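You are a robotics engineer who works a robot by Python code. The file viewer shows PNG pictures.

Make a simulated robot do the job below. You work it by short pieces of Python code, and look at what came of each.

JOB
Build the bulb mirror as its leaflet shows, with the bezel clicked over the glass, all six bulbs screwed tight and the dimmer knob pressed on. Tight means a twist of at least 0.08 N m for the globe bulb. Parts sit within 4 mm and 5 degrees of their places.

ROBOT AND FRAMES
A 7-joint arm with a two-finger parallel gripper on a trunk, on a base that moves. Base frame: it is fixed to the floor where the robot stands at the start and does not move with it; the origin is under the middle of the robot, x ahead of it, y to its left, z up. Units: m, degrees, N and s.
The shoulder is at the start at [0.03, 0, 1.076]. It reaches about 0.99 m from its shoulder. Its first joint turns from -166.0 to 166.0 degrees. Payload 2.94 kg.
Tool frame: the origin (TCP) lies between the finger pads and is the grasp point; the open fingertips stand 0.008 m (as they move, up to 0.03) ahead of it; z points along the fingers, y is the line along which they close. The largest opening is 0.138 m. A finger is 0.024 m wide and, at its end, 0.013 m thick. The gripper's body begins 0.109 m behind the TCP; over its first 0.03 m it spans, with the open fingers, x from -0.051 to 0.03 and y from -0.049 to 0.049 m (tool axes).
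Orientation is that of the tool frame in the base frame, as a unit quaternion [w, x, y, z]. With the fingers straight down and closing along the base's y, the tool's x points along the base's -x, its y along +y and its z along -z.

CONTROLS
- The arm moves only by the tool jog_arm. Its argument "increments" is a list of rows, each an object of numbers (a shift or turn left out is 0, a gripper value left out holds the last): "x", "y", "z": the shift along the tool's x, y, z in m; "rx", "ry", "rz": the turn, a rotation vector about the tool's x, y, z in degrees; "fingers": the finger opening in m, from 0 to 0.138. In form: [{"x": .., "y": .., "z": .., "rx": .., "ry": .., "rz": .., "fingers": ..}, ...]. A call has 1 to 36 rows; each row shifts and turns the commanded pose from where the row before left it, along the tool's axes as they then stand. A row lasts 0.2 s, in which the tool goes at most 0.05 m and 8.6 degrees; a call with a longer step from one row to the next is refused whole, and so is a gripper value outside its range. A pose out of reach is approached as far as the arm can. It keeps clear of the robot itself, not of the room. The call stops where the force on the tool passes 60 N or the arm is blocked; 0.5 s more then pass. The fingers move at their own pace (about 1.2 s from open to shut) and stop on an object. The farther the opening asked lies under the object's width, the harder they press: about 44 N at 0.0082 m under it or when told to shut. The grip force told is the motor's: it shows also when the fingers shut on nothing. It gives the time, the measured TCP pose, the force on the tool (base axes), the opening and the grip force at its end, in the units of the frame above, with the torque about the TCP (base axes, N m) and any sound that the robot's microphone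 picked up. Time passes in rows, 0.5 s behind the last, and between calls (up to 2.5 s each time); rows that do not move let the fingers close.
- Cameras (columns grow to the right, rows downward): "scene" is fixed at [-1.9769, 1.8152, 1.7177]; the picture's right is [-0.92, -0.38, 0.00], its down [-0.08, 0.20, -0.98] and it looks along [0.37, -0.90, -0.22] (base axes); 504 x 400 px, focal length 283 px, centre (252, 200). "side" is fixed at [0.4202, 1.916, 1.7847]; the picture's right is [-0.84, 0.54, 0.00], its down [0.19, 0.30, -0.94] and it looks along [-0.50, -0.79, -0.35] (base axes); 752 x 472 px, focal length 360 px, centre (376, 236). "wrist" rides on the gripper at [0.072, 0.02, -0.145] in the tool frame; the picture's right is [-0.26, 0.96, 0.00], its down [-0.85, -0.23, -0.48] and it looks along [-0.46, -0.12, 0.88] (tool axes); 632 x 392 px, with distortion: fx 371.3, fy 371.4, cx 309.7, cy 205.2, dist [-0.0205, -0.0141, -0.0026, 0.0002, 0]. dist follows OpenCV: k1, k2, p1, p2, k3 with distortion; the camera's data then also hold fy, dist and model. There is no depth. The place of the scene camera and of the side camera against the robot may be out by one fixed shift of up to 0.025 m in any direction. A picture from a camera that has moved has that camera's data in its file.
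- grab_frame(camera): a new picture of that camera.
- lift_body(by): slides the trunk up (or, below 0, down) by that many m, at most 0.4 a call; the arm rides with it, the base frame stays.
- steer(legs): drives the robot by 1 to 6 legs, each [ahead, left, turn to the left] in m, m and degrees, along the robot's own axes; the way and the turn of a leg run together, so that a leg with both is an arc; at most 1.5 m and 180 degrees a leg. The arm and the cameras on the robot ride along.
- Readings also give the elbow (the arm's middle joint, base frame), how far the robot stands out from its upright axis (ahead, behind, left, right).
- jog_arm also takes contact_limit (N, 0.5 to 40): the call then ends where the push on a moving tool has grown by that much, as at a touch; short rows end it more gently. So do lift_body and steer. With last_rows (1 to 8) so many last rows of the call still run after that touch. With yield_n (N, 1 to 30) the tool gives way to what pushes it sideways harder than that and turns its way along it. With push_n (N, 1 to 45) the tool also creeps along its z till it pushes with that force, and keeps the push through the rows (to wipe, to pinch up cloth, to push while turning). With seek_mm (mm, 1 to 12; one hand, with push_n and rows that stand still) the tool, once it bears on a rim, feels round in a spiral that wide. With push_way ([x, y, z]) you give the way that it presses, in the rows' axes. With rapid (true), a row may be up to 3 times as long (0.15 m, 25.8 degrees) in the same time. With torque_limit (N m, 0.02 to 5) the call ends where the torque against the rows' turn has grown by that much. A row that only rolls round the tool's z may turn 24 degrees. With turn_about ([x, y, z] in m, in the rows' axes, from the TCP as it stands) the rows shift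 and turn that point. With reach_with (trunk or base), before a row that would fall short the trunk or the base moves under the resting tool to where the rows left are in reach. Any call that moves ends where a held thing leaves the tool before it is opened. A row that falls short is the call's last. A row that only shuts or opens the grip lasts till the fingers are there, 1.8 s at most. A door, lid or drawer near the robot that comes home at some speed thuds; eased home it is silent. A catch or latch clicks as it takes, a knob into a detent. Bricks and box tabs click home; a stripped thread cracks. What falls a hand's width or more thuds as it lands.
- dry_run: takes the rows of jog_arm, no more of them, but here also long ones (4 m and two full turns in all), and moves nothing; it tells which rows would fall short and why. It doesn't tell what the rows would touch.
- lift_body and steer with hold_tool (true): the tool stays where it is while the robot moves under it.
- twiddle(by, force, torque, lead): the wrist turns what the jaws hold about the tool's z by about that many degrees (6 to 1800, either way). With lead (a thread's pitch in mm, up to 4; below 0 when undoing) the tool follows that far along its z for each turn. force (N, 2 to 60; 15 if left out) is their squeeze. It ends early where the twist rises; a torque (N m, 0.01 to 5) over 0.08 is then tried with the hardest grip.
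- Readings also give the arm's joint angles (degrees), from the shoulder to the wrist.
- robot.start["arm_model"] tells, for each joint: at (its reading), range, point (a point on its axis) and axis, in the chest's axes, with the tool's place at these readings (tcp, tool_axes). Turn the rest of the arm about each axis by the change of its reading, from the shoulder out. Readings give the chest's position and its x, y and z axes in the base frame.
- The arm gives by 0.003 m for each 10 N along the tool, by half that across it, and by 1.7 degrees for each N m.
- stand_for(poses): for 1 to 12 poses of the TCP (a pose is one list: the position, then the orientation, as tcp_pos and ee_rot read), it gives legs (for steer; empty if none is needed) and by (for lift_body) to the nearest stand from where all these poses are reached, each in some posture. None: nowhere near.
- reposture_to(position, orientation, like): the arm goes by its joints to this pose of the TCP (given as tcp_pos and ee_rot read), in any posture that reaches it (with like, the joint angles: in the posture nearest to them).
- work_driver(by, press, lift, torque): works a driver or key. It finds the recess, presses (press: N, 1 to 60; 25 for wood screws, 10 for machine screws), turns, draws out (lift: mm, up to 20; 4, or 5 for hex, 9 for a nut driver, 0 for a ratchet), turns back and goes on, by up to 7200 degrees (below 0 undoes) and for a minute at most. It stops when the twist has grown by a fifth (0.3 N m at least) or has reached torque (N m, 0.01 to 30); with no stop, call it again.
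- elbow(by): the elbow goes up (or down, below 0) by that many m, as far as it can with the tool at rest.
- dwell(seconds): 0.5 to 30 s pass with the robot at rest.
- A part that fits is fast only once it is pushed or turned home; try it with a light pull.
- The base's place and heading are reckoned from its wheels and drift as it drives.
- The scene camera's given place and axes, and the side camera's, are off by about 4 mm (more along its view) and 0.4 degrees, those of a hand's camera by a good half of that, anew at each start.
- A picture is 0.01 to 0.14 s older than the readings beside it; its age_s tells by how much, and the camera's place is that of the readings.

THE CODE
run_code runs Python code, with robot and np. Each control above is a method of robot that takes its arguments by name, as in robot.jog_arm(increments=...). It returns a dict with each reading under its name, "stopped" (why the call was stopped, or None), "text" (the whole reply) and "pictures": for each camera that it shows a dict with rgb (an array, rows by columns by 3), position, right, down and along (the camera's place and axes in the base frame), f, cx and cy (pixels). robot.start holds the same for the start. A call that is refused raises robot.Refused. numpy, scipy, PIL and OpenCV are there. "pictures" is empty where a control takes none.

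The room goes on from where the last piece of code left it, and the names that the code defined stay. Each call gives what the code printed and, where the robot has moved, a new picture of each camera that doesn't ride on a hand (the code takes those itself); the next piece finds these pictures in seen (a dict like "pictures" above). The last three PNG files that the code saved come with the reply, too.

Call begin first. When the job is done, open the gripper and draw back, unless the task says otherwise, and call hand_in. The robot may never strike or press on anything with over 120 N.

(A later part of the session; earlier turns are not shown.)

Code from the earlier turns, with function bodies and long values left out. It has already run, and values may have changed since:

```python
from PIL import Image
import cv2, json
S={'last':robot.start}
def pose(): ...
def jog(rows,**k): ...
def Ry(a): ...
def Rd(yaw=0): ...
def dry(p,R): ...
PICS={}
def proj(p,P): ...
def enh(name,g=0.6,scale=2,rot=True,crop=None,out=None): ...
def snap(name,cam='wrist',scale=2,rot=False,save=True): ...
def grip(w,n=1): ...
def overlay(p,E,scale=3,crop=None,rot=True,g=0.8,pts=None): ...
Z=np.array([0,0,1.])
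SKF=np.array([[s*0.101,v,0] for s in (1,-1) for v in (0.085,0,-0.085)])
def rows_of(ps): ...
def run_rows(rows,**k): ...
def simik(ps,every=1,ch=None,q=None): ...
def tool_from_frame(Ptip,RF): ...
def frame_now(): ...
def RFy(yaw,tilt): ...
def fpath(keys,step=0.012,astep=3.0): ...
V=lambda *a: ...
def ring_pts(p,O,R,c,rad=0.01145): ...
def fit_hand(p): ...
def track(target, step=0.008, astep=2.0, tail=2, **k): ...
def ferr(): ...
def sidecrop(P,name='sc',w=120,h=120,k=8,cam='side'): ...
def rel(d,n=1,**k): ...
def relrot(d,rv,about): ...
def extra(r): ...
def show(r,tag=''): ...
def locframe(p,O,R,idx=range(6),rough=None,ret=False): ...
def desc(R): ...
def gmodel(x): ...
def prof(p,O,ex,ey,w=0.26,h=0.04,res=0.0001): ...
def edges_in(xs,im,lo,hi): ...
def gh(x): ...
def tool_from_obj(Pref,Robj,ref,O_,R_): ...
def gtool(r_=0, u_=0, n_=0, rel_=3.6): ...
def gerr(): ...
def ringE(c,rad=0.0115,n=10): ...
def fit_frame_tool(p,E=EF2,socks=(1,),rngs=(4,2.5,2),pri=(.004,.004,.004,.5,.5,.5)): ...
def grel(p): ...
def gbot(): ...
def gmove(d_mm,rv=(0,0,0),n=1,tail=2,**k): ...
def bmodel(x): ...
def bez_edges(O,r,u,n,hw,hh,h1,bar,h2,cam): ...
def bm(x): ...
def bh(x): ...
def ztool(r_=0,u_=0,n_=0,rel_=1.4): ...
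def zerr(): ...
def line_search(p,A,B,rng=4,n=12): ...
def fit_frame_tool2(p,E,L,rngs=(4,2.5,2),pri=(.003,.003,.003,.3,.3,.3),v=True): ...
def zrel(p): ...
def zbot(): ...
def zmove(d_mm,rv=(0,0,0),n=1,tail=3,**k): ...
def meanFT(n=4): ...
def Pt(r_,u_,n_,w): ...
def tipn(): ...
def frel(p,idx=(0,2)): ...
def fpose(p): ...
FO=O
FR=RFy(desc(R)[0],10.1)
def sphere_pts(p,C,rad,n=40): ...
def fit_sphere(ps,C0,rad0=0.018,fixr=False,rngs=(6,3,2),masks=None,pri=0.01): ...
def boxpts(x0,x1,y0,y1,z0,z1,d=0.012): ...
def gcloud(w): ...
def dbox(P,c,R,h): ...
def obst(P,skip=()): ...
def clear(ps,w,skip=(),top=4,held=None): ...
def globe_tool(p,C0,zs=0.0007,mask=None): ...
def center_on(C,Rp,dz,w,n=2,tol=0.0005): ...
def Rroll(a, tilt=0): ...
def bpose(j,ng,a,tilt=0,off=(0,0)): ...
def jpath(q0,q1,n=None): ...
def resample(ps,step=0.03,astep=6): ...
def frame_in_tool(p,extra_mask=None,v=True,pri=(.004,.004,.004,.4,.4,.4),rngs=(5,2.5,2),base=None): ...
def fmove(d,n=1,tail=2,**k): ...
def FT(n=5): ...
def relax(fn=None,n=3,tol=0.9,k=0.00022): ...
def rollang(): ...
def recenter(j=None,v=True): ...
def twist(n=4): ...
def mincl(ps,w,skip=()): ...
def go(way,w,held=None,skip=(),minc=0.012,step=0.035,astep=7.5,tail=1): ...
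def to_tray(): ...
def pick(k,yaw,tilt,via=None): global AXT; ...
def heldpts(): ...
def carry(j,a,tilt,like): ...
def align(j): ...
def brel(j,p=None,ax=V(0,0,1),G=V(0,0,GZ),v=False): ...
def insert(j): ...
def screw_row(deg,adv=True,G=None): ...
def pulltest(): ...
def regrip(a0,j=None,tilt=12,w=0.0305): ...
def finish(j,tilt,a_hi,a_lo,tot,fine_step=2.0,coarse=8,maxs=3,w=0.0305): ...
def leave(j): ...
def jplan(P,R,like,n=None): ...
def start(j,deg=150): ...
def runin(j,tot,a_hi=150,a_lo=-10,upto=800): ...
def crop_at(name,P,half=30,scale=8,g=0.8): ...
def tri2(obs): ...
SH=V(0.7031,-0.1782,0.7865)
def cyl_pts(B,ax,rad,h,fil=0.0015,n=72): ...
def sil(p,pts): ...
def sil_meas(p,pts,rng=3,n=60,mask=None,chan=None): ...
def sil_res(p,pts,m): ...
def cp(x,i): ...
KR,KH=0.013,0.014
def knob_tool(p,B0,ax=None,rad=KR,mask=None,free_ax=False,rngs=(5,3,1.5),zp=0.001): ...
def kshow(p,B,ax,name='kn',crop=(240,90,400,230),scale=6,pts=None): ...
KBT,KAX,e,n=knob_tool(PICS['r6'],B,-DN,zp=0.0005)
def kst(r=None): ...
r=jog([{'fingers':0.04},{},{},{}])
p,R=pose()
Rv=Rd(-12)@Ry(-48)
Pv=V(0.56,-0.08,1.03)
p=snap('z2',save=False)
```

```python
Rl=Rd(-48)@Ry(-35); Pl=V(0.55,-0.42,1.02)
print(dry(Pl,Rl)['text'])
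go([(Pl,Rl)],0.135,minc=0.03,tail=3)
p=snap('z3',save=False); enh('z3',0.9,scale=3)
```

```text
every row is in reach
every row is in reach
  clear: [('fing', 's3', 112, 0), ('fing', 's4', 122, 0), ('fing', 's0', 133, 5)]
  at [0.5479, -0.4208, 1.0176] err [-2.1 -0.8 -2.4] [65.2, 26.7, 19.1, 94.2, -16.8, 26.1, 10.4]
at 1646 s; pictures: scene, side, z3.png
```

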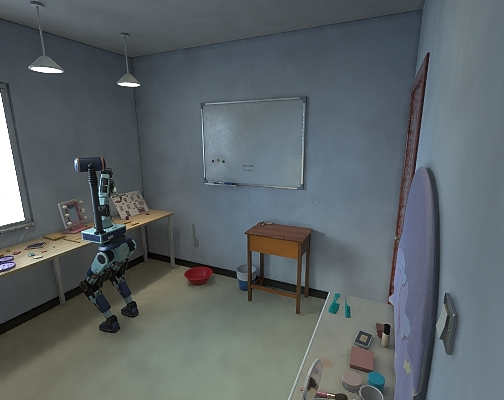

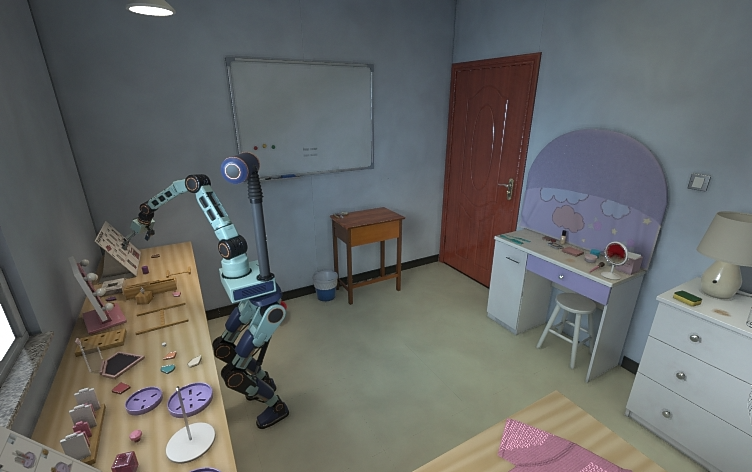

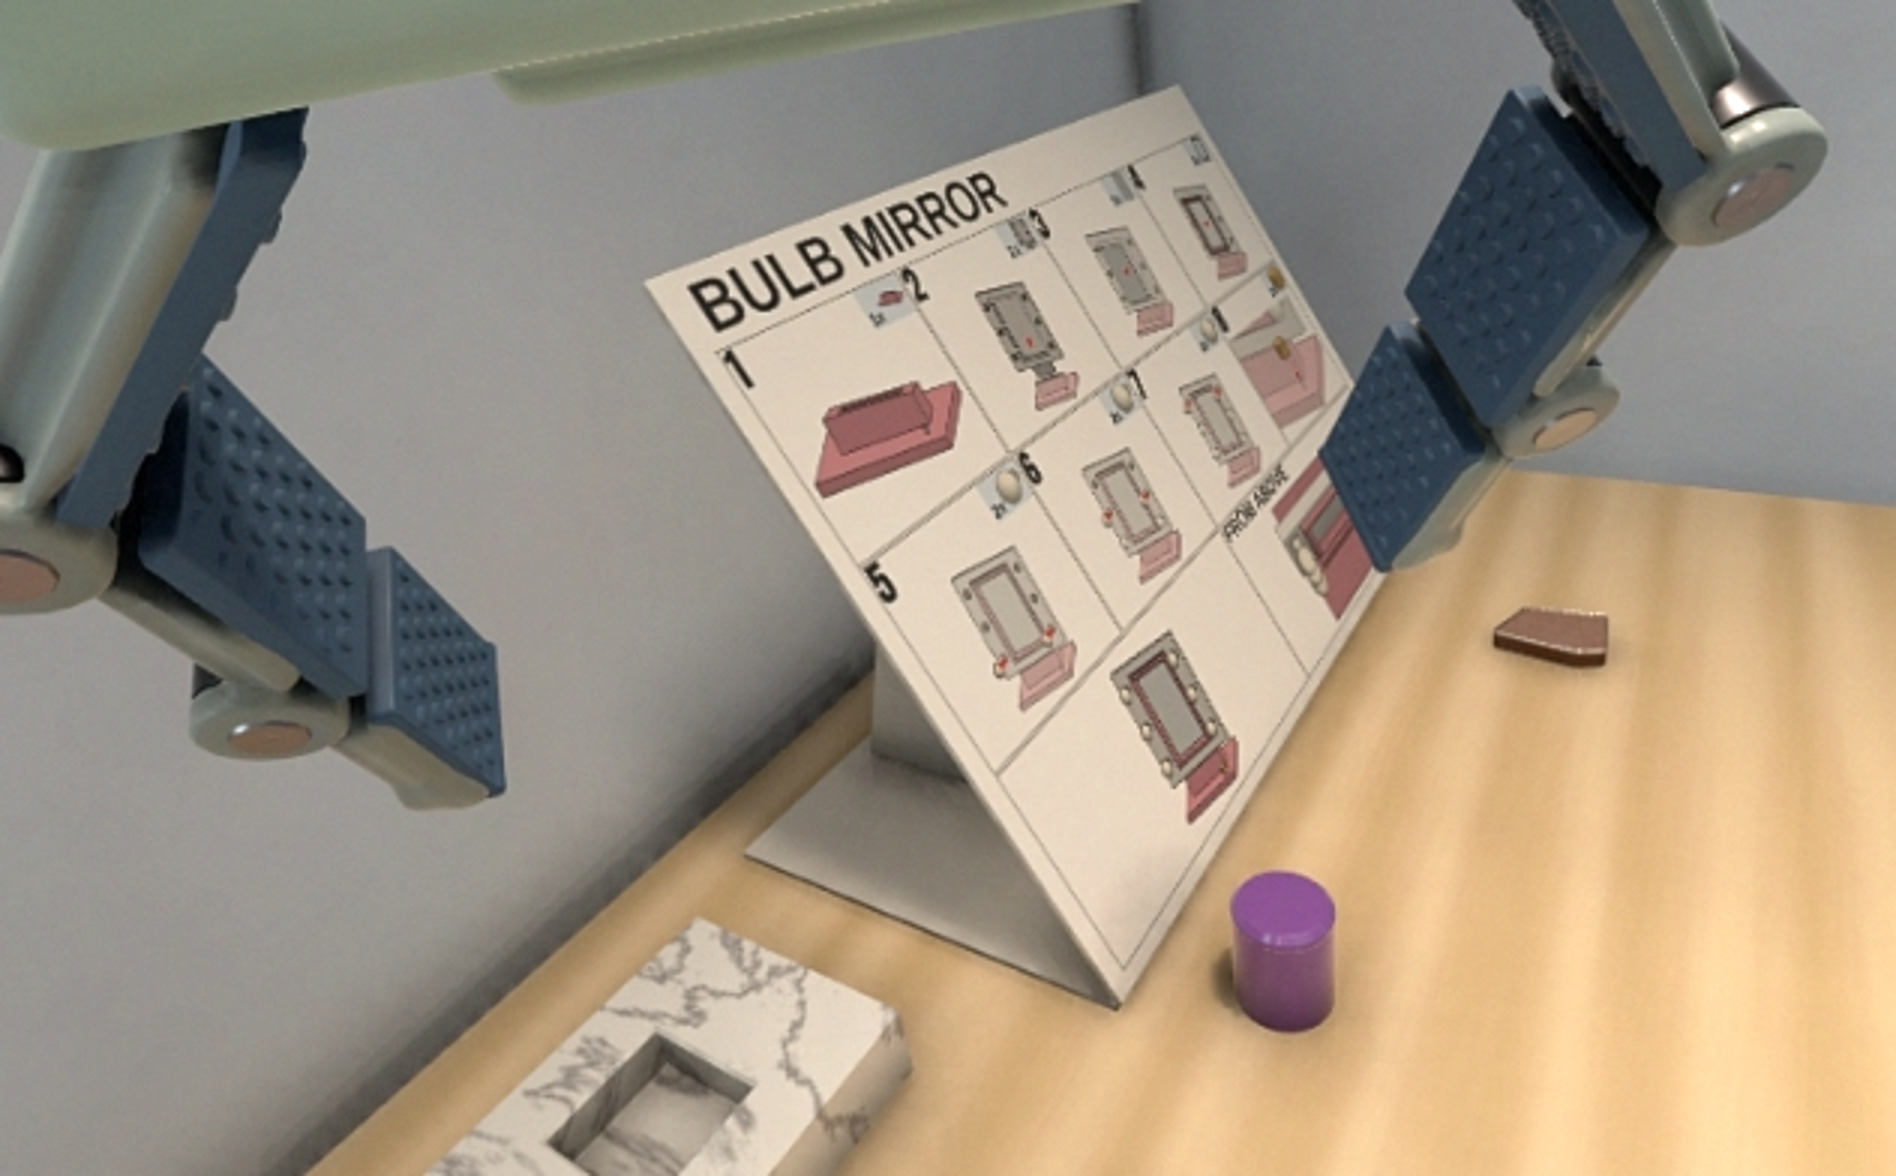

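```python
Rv=Rd(20)@Ry(-38); Pv=V(0.56,-0.22,1.04)
print(dry(Pv,Rv)['text'])
go([(Pv,Rv)],0.135,minc=0.03,tail=3)
p=snap('z4',save=False)
outs=[]
for nm_ in ['z2','z4']:
    p=PICS[nm_]
    C=[FO+FR@V(a,b,0) for a,b in [(.125,.13),(-.125,.13),(-.125,-.13),(.125,-.13)]]; E=list(zip(C,C[1:]+C[:1]))
    im=overlay(p,E,2,None,rot=False,g=0.8)
    for j in range(6):
        u=proj(p,sphere_pts(p,FO+FR@(SKF[j]+[0,0,0.0272]),0.0175,32)); cv2.polylines(im,[((u+.5)*2-.5).round().astype(np.int32)],True,(255,0,0),1)
    u,_=sil(p,cyl_pts(SH-Z*0.0062,Z,KR,KH)); cv2.polylines(im,[((u+.5)*2-.5).round().astype(np.int32)],True,(0,0,255),1)
    Image.fromarray(np.ascontiguousarray(im[::-1,::-1])).save('chk_'+nm_+'.png')
print(S['last']['text'])
```

```text
every row is in reach
every row is in reach
  clear: [('fing', 's0', 160, 5), ('fing', 's1', 162, 5), ('fing', 'atom', 171, 7)]
  at [0.5626, -0.2203, 1.0428] err [ 2.6 -0.3  2.8] [105.6, 37.8, 73.4, 103.3, -4.1, 43.7, -60.3]
time: 1648.8
tcp_pos: [0.5626, -0.2203, 1.0428]
ee_rot: [0.323, -0.166, 0.93, 0.055]
force: [-0.5, 0.5, -0.1]
mean force: [-0.25, 0.48, 0.54]
ft_torque: [0.0, 0.01, 0.01]
grip_width: 0.1353
grasp_force: 0.0
joint angles: [105.6, 37.8, 73.4, 103.3, -4.1, 43.7, -60.3]
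elbow: [0.0947, -0.1435, 1.3568]
joints allow a turn about the tool's z of: [270.0, -160.0]
trunk travel left (down, up): [-0.296, 0.158]
robot x, y, heading: [0.0946, 0.0859, 0.4]
stands out: [0.509, 0.283, 0.283, 0.422]
chest position: [0.092, 0.0863, 1.0763]
chest axes: [[1.0, 0.0073, 0.0], [-0.0073, 1.0, 0.0], [0.0, 0.0, 1.0]]
stops so far: 1
at 1649 s; pictures: scene, side, chk_z2.png, chk_z4.png
```

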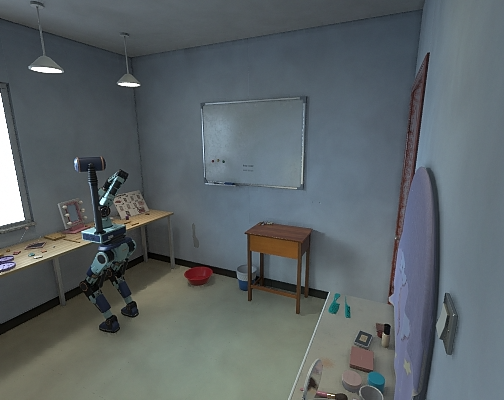

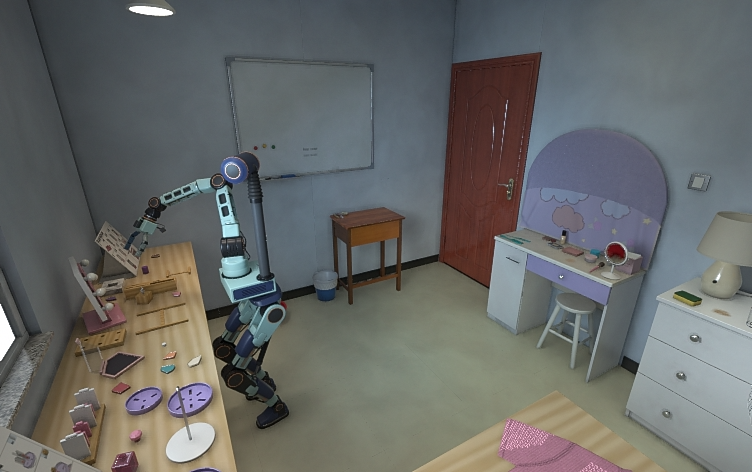

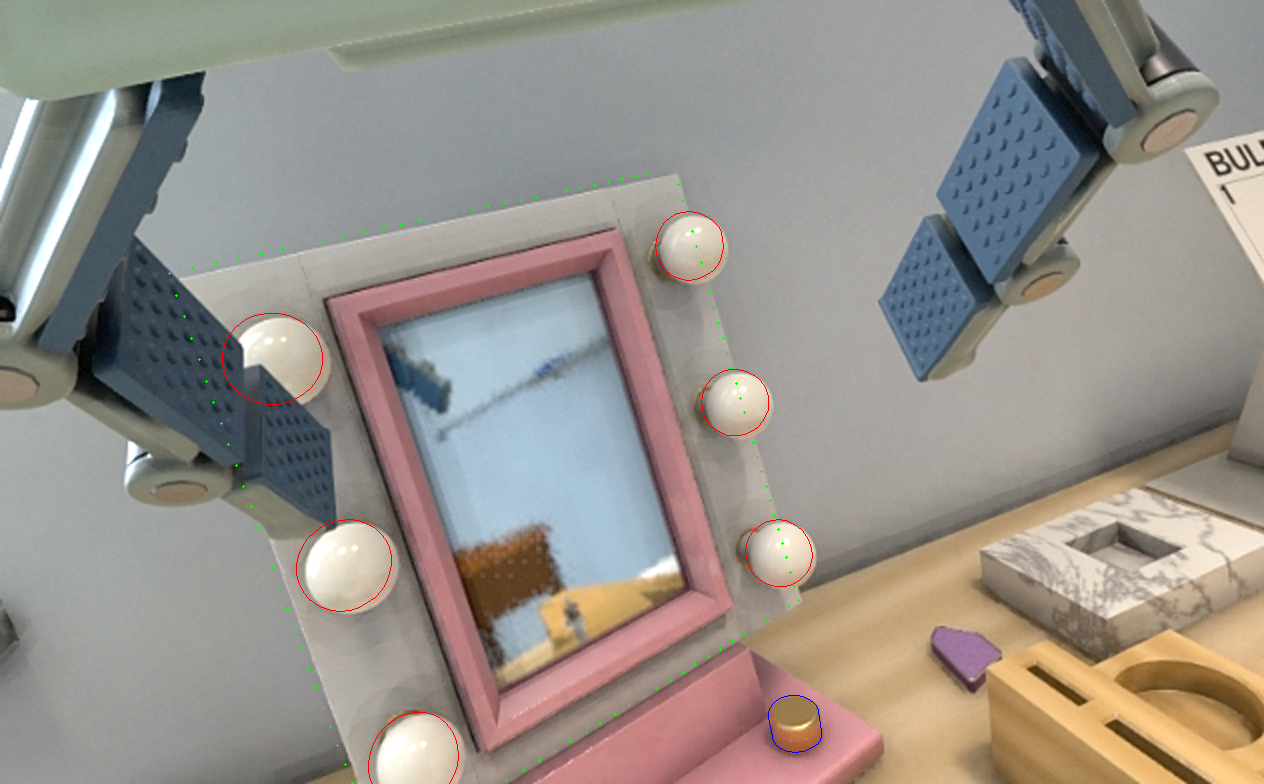

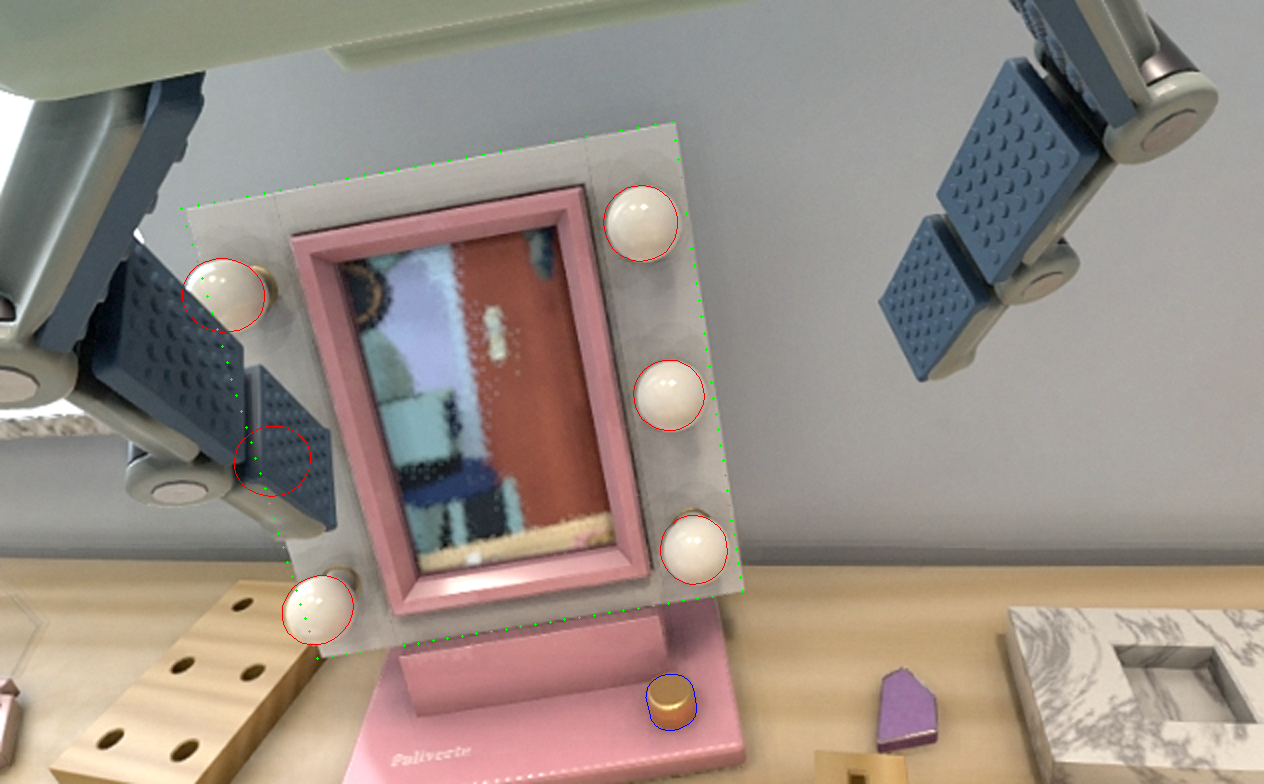

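```python
go([(V(0.47,-0.25,1.08),Rd(0)@Ry(-15))],0.135,minc=0.05,tail=3)
r=robot.dwell(seconds=2.0); print(r['text'])
```

```text
clear: [('fing', 's0', 161, 0), ('fing', 's1', 170, 0), ('fing', 'atom', 182, 0)]
  at [0.4682, -0.25, 1.0816] err [-1.8  0.   1.6] [104.7, 18.4, 65.4, 99.7, -7.8, 61.1, -38.5]
time: 1652.5
tcp_pos: [0.4684, -0.2499, 1.0814]
ee_rot: [0.13, 0.002, 0.991, -0.001]
force: [0.4, -0.3, 0.3]
mean force: [0.09, 0.08, -0.05]
ft_torque: [0.01, 0.04, -0.02]
grip_width: 0.1353
grasp_force: 0.1
joint angles: [104.7, 18.4, 65.4, 99.7, -7.8, 61.1, -38.5]
elbow: [0.1221, -0.0449, 1.4142]
trunk travel left (down, up): [-0.296, 0.158]
robot x, y, heading: [0.0946, 0.0859, 0.4]
stands out: [0.392, 0.283, 0.283, 0.431]
chest position: [0.092, 0.0863, 1.0758]
chest axes: [[1.0, 0.0073, 0.0], [-0.0073, 1.0, 0.0], [0.0, 0.0, 1.0]]
stops so far: 1
at 1653 s; pictures: scene, side
```

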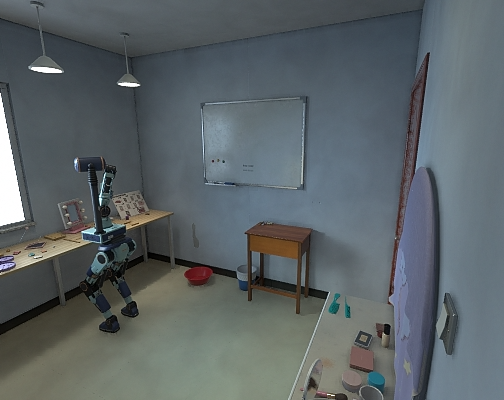

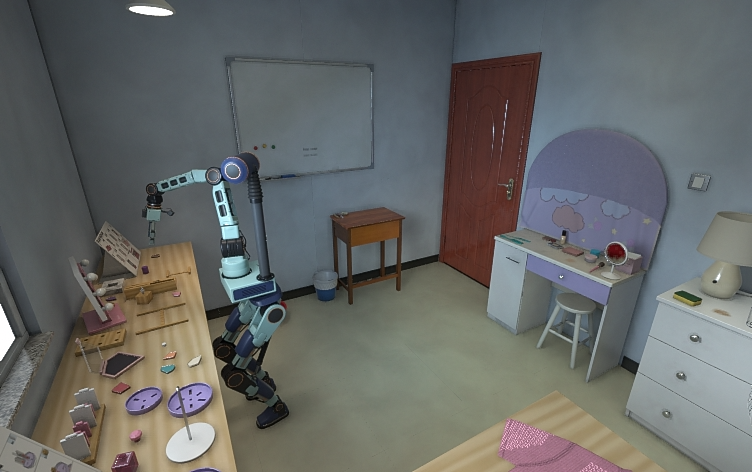

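Request:
hand_in()

```text
Handed in.
```

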